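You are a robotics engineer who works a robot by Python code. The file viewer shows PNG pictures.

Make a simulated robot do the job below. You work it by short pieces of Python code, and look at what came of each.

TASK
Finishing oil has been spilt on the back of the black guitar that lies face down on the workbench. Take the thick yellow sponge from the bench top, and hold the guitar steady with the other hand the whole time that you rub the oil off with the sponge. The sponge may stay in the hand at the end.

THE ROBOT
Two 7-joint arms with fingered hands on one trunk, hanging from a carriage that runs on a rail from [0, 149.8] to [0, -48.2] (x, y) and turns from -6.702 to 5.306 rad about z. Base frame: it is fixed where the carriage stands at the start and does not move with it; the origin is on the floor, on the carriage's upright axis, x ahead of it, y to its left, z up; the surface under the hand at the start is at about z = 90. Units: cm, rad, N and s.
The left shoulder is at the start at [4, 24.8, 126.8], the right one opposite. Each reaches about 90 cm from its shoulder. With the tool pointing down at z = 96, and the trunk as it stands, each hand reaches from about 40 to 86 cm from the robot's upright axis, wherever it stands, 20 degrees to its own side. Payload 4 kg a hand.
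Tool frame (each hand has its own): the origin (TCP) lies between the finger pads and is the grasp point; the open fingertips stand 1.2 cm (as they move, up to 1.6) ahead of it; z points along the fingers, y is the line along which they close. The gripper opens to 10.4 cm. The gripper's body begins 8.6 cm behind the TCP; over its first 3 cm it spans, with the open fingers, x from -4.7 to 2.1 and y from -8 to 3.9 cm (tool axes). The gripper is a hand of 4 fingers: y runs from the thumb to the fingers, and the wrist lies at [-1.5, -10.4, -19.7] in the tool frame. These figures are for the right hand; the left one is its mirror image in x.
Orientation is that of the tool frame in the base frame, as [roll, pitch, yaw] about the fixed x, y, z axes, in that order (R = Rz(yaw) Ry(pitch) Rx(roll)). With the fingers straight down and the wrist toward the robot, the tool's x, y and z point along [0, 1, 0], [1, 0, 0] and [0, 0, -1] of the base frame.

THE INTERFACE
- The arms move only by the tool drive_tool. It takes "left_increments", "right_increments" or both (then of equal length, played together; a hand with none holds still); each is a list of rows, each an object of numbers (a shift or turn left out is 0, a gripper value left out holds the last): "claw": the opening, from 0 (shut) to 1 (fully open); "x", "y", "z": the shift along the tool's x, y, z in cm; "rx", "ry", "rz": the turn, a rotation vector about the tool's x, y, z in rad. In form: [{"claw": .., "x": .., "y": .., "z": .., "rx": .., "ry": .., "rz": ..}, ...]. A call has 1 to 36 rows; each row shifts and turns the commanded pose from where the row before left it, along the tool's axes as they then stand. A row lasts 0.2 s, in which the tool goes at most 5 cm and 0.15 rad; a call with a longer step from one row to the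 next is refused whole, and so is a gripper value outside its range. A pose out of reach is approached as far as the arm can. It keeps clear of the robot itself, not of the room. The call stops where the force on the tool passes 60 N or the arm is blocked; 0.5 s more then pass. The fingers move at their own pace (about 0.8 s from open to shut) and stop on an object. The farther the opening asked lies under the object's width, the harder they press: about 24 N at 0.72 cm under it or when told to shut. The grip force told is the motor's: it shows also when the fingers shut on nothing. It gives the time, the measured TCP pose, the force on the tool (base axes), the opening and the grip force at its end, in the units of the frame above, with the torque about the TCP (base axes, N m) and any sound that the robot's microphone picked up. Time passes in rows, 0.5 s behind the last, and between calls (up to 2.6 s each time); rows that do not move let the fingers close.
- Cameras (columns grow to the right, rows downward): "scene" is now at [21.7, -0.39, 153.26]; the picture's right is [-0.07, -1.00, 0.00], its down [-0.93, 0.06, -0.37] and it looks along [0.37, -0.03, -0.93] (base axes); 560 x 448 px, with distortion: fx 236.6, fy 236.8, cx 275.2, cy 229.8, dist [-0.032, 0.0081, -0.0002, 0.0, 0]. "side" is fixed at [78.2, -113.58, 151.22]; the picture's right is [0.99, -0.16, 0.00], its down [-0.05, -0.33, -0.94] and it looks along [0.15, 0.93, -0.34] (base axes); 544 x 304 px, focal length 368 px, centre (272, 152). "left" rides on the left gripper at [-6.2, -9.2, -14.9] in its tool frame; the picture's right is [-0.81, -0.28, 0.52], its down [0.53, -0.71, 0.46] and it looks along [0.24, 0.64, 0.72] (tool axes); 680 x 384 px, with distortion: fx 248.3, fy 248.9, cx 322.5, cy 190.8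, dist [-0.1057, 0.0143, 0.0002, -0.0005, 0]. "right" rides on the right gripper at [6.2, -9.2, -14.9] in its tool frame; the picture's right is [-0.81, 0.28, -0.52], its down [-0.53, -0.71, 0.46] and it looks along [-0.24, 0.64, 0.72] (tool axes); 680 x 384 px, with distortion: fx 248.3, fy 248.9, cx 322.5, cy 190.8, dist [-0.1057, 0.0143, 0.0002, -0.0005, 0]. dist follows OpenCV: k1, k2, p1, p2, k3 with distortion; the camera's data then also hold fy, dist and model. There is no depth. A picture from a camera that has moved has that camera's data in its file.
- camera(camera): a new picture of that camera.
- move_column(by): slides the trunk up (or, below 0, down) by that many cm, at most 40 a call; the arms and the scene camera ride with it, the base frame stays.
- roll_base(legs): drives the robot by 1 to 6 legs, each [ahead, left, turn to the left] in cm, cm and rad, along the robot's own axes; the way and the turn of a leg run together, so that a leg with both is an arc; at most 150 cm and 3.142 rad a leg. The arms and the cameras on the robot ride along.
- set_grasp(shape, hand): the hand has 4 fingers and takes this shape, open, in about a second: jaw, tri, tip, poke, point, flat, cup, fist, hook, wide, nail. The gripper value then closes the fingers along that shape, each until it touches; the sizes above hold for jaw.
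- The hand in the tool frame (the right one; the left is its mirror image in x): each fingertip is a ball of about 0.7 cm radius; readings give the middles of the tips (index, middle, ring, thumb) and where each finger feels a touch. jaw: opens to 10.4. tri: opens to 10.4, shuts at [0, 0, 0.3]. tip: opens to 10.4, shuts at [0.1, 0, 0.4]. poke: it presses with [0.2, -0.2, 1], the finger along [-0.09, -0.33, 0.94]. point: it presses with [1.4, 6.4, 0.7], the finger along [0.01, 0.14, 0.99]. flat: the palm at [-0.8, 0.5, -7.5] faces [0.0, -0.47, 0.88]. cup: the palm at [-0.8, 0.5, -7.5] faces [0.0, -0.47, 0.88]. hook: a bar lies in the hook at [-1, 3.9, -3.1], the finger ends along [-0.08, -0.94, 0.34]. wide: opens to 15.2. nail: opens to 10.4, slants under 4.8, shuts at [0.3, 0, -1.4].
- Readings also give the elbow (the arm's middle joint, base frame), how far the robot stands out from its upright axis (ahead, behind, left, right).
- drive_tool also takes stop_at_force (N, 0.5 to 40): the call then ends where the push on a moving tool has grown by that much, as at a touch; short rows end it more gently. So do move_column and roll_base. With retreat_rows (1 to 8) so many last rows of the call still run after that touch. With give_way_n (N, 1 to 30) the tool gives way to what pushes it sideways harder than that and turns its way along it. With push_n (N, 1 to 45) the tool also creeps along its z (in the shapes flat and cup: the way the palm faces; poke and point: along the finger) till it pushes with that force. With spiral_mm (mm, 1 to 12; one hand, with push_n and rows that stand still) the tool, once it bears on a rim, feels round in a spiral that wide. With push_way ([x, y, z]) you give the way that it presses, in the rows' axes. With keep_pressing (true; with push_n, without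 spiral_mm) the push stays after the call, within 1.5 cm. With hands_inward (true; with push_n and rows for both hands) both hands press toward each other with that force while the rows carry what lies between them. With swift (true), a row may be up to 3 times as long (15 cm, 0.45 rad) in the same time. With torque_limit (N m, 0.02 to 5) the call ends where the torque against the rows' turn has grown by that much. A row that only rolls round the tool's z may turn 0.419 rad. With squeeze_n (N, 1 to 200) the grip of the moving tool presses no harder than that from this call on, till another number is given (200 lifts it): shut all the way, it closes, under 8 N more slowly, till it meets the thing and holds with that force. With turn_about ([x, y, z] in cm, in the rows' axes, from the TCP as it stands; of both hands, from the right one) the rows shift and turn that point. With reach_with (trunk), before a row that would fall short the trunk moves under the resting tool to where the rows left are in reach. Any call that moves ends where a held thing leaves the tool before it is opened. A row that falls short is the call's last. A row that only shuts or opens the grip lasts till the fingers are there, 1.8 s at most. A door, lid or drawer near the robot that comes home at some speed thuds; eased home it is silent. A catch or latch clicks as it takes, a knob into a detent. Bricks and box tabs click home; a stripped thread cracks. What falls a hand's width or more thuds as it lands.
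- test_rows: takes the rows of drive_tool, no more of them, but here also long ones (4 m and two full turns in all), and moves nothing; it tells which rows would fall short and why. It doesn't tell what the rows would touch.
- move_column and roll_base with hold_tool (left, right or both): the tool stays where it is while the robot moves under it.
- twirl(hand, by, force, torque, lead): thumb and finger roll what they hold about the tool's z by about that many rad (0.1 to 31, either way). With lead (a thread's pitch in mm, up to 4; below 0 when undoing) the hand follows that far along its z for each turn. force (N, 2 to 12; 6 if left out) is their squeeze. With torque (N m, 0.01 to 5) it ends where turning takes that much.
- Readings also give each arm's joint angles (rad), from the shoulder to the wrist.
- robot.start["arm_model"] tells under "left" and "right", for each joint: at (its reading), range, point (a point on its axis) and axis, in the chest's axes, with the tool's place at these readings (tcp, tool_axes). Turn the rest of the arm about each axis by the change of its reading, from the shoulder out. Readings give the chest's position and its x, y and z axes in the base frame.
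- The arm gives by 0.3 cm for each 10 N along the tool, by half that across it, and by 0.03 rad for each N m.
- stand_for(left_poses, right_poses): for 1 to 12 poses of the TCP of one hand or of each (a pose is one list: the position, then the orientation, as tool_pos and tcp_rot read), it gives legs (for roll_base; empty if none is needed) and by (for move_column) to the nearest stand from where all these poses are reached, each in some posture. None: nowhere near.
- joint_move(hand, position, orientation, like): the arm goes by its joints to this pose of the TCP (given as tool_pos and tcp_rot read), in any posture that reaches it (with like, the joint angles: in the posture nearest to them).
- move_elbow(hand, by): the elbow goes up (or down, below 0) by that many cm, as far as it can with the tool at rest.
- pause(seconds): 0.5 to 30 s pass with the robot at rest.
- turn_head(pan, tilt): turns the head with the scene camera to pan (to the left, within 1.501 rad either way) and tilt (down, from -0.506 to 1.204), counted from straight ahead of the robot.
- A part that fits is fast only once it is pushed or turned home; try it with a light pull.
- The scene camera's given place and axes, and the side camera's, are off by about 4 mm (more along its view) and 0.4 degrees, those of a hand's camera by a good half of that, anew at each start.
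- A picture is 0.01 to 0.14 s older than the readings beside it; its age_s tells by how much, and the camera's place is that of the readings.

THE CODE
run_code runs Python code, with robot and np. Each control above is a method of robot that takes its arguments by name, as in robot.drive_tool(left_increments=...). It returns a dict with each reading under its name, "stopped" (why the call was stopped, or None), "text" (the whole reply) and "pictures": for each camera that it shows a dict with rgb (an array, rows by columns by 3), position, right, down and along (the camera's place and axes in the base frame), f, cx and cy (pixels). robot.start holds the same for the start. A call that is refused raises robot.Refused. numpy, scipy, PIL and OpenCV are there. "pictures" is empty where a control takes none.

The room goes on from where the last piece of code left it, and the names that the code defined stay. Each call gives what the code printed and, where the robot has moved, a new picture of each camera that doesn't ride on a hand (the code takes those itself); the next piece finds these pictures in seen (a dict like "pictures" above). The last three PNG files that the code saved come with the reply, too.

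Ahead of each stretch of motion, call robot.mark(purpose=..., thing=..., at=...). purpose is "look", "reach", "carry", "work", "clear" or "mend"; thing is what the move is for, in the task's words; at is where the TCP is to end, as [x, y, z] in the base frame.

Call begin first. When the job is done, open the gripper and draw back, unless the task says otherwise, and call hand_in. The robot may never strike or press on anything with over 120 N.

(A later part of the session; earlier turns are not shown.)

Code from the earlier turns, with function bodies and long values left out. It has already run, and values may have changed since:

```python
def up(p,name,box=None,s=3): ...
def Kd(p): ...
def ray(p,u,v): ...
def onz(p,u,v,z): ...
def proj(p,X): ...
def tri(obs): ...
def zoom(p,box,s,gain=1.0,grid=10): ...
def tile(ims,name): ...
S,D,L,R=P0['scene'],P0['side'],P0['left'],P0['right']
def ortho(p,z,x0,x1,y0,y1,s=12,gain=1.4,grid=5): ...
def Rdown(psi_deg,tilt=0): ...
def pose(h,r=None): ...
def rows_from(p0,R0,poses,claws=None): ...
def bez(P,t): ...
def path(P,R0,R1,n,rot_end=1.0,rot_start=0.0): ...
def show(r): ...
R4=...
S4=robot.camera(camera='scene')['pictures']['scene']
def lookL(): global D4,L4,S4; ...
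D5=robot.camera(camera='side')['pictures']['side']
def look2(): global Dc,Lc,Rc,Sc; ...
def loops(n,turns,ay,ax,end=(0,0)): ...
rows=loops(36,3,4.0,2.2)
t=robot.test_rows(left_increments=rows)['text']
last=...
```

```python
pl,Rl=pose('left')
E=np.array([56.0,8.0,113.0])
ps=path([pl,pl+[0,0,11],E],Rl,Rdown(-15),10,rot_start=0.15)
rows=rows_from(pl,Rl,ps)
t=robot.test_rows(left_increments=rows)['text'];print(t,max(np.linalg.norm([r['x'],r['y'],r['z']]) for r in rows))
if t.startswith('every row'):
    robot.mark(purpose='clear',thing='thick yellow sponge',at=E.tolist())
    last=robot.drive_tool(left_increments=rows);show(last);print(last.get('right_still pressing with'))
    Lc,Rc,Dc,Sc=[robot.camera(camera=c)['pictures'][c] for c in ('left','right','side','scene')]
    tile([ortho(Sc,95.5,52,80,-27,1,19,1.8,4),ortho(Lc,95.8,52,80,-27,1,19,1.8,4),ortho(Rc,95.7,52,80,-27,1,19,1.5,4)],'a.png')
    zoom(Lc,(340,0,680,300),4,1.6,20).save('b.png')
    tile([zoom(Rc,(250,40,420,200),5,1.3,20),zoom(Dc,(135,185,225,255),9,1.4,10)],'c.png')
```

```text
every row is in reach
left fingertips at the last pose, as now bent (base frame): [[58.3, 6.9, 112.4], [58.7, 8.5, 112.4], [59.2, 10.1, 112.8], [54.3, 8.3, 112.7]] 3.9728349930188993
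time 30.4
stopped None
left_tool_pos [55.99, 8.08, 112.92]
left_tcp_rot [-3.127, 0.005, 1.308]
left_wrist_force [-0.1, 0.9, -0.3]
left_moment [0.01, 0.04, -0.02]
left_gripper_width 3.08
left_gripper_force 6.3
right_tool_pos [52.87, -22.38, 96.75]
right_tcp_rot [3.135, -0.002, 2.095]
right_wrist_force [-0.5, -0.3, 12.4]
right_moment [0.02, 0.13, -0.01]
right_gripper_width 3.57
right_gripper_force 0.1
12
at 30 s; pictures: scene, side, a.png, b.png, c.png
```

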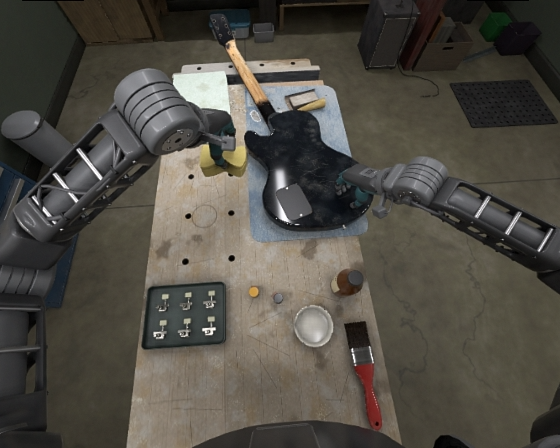

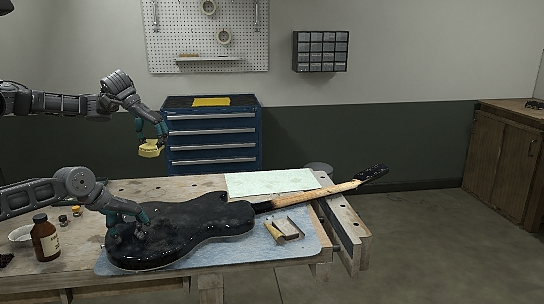

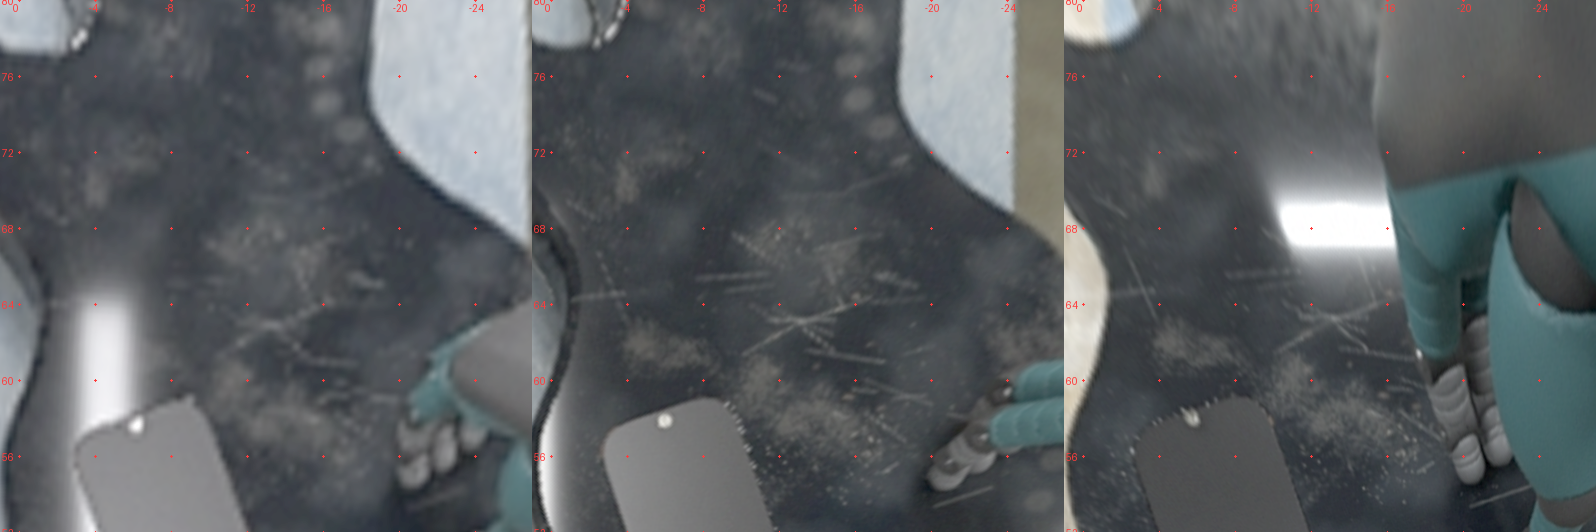

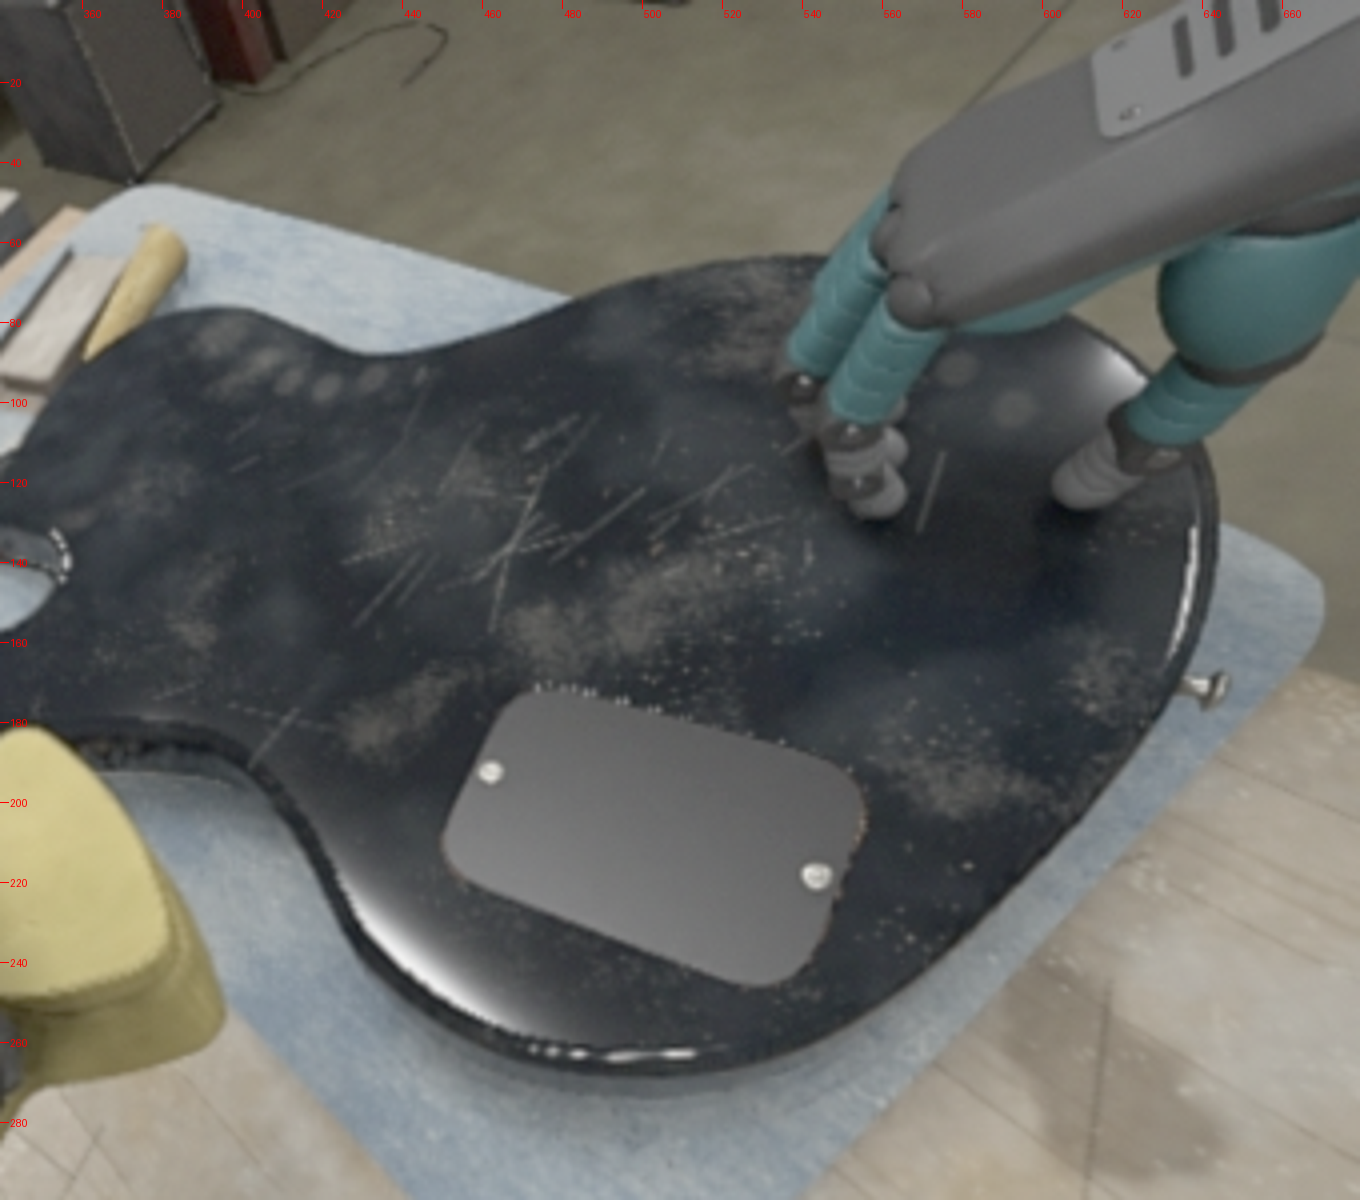

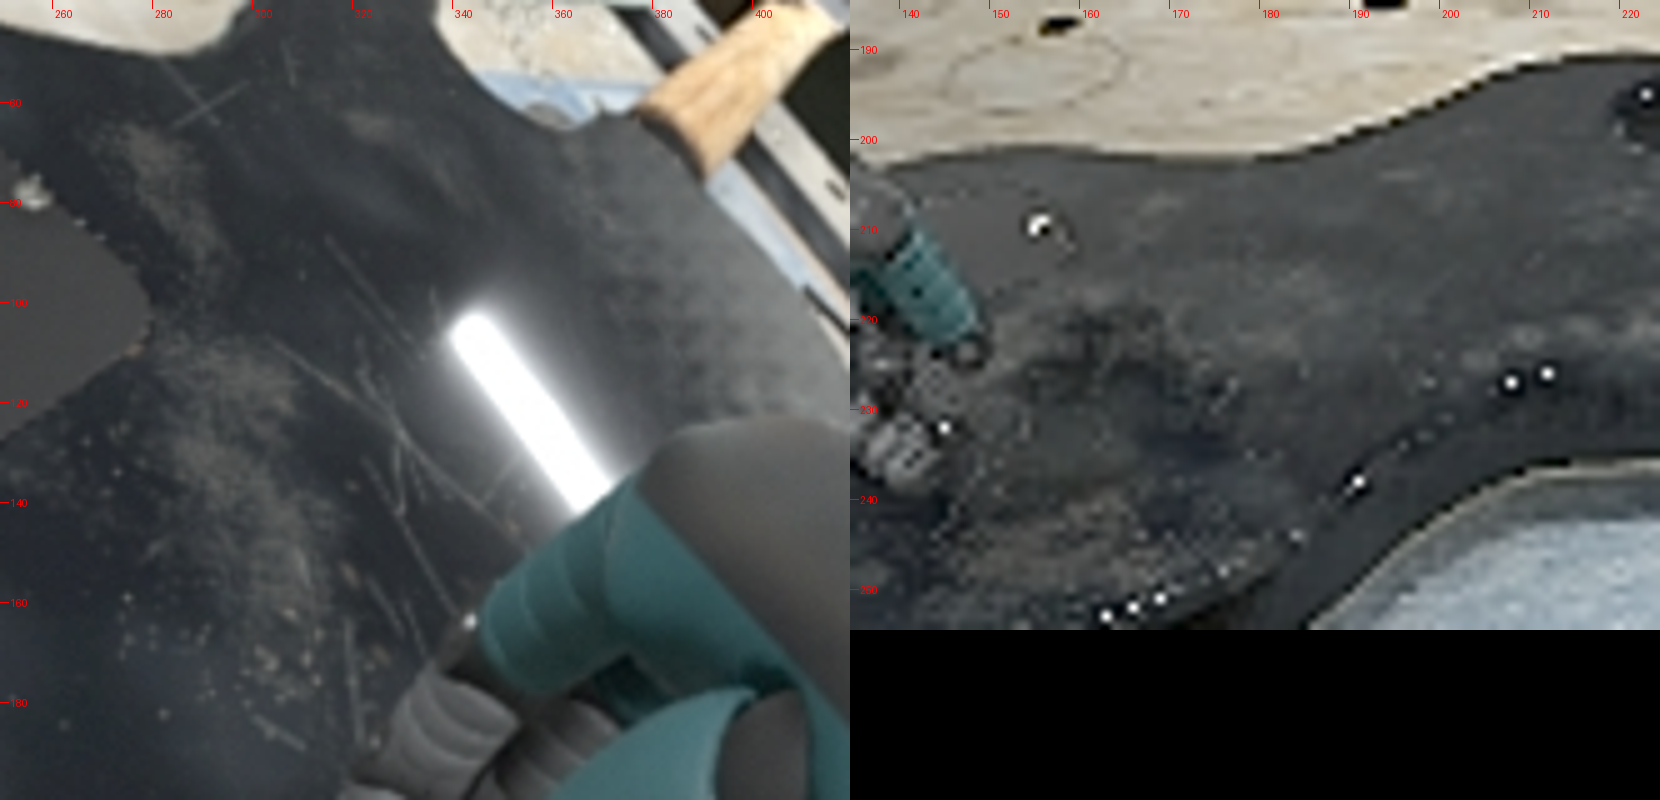

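```python
def avg(c,n=6):
    ps=[robot.camera(camera=c)['pictures'][c] for _ in range(n)]
    p=dict(ps[0]);p['rgb']=np.mean([np.asarray(q['rgb'],float) for q in ps],0);return p
def boost(p,k):
    q=dict(p);q['rgb']=np.clip(np.asarray(p['rgb'],float)*k,0,255);return q
La=avg('left');Sa=avg('scene')
tile([ortho(boost(L,3),95.8,54,78,-25,-1,30,1.0,4),ortho(boost(La,3),95.8,54,78,-25,-1,30,1.0,4)],'a.png')
tile([ortho(boost(S,3),95.5,54,78,-25,-1,30,1.0,4),ortho(boost(Sa,3),95.5,54,78,-25,-1,30,1.0,4)],'b.png')
```

```text
at 30 s; pictures: a.png, b.png
```

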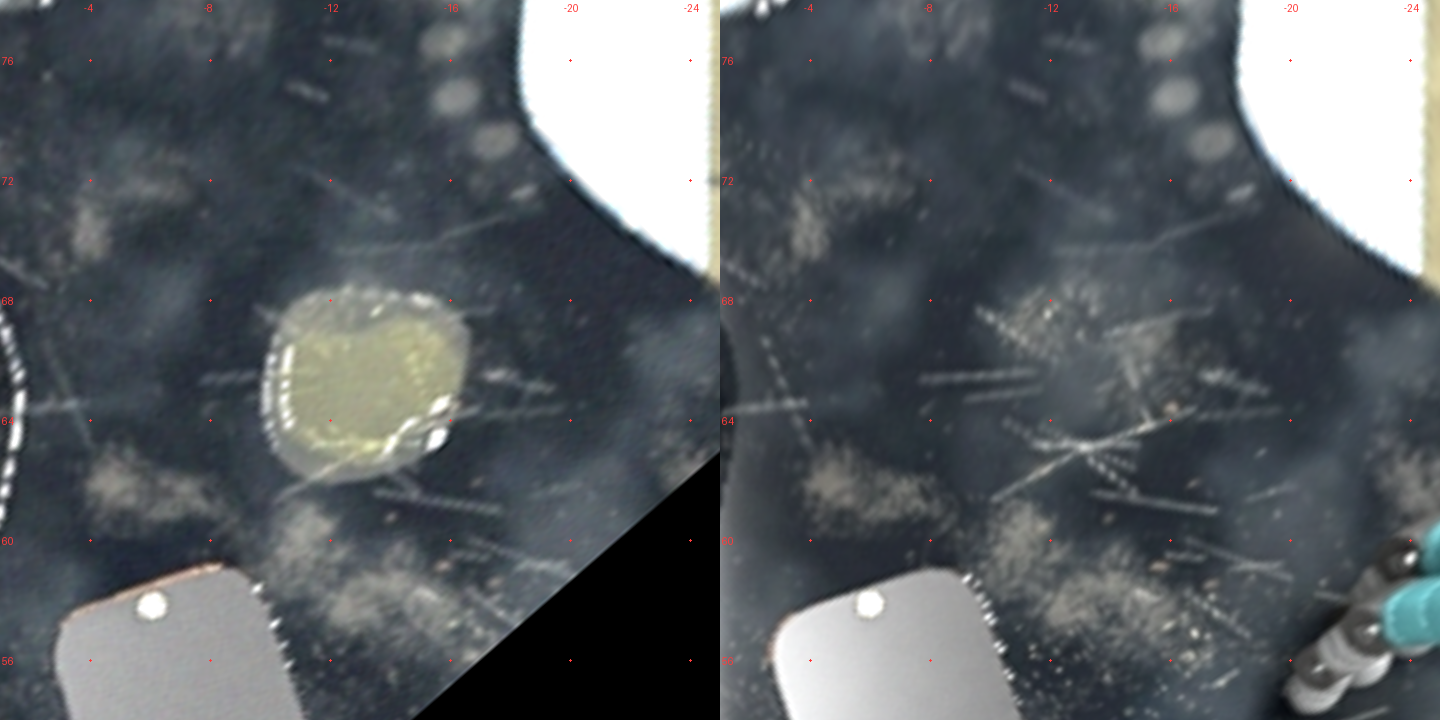

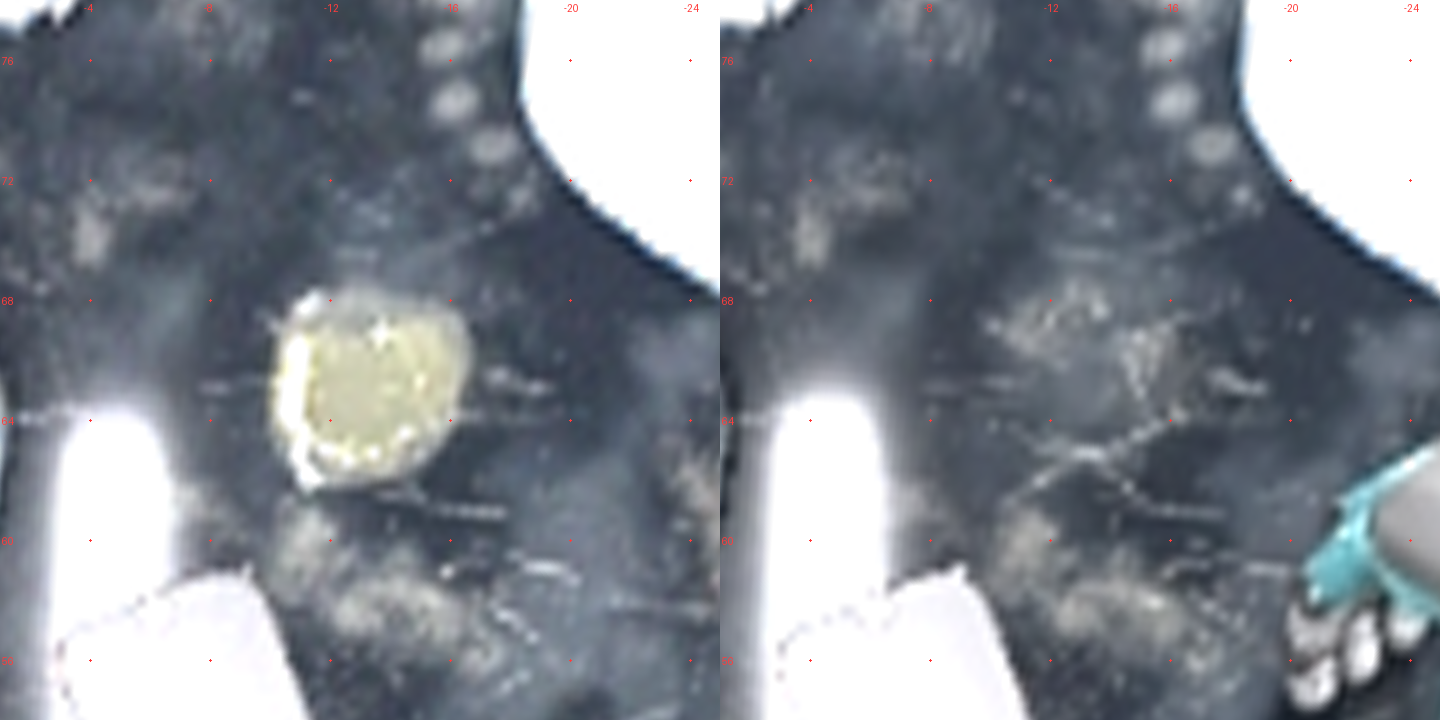

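```python
pr,Rr=pose('right')
F=np.array([52.0,-26.0,113.0])
ps=path([pr,pr+[0,0,10],F],Rr,Rdown(15),8,rot_start=0.2)
rows=rows_from(pr,Rr,ps,[None,None,0.45,0.6,0.75,0.9,1.0,1.0])
t=robot.test_rows(right_increments=rows)['text'];print(t)
if t.startswith('every row'):
    robot.mark(purpose='clear',thing='black guitar',at=F.tolist())
    last=robot.drive_tool(right_increments=rows);show(last)
    Lc,Rc,Dc,Sc=[robot.camera(camera=c)['pictures'][c] for c in ('left','right','side','scene')]
    tile([ortho(S,95.5,40,100,-36,14),ortho(Sc,95.5,40,100,-36,14)],'a.png')
    zoom(Rc,(0,0,680,384),2,1.3,0).save('b.png')
    zoom(Lc,(0,0,680,384),2,1.3,0).save('c.png')
```

```text
every row is in reach
right fingertips at the last pose, as now bent (base frame): [[54.1, -24.7, 111.9], [54.5, -26.3, 112.0], [55.0, -27.8, 112.3], [49.3, -26.6, 112.0]]
time 32.5
stopped None
left_tool_pos [55.95, 8.09, 112.89]
left_tcp_rot [-3.125, 0.003, 1.308]
left_wrist_force [-0.3, 0.1, 0.2]
left_moment [0.01, 0.01, -0.01]
left_gripper_width 3.15
left_gripper_force 8.0
right_tool_pos [51.82, -25.99, 112.36]
right_tcp_rot [-3.137, 0.008, 1.833]
right_wrist_force [-1.0, 0.2, 0.3]
right_moment [0.0, 0.01, 0.0]
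right_gripper_width 9.62
right_gripper_force 0.1
at 35 s; pictures: scene, side, a.png, b.png, c.png
```

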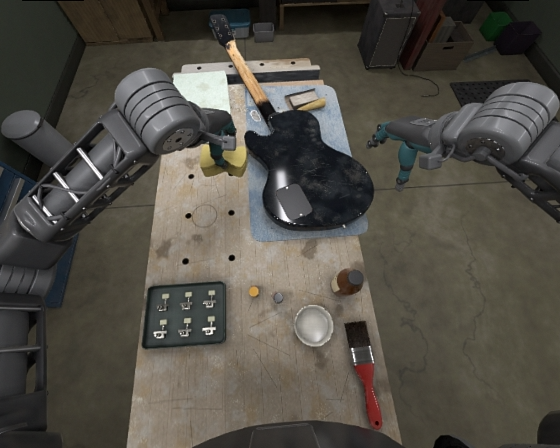

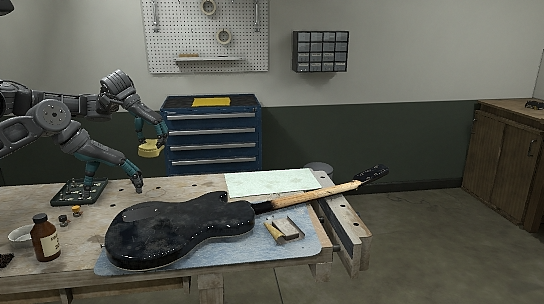

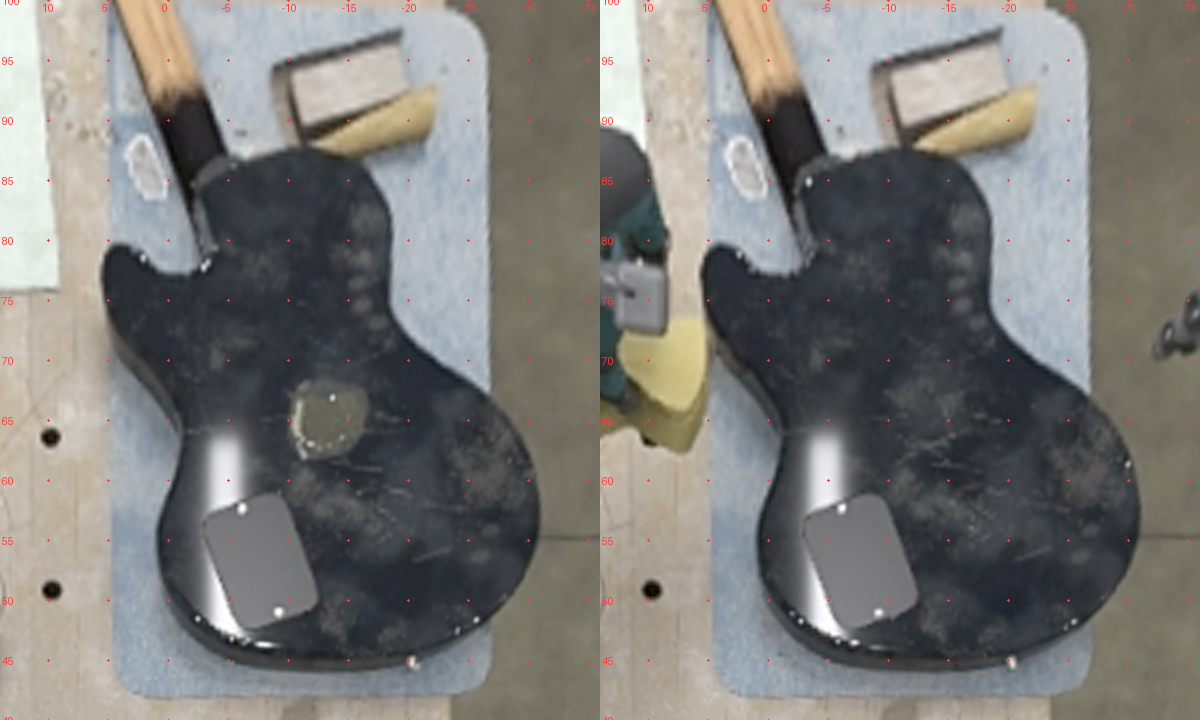

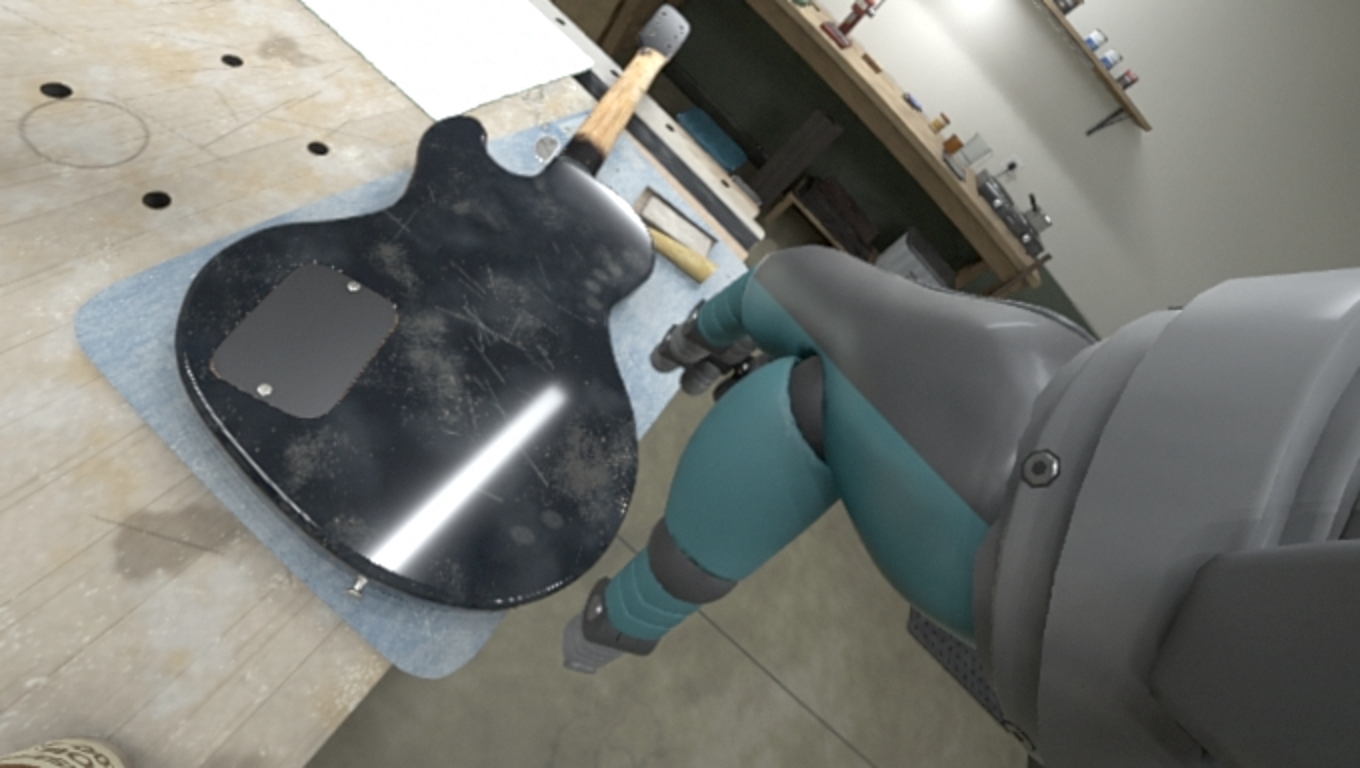

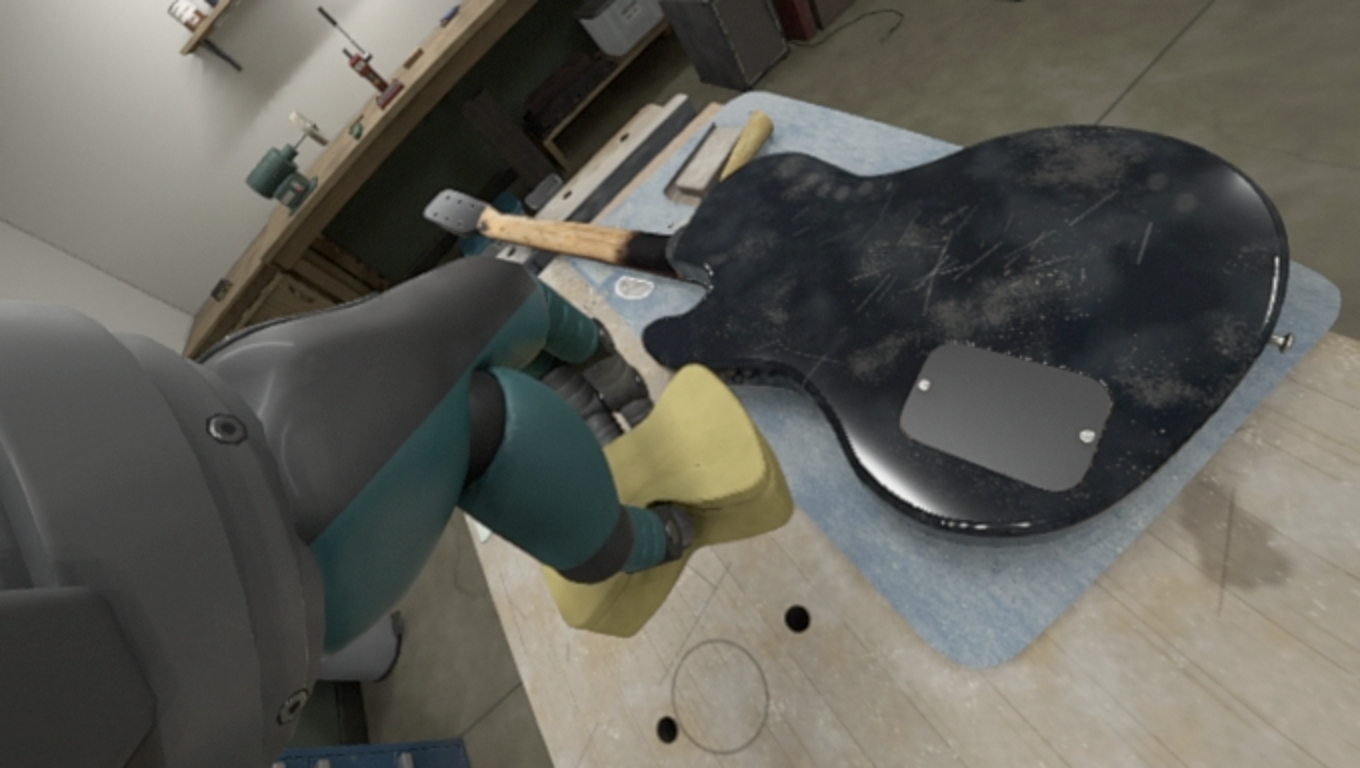

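Request:
hand_in()

```text
Handed in.
```

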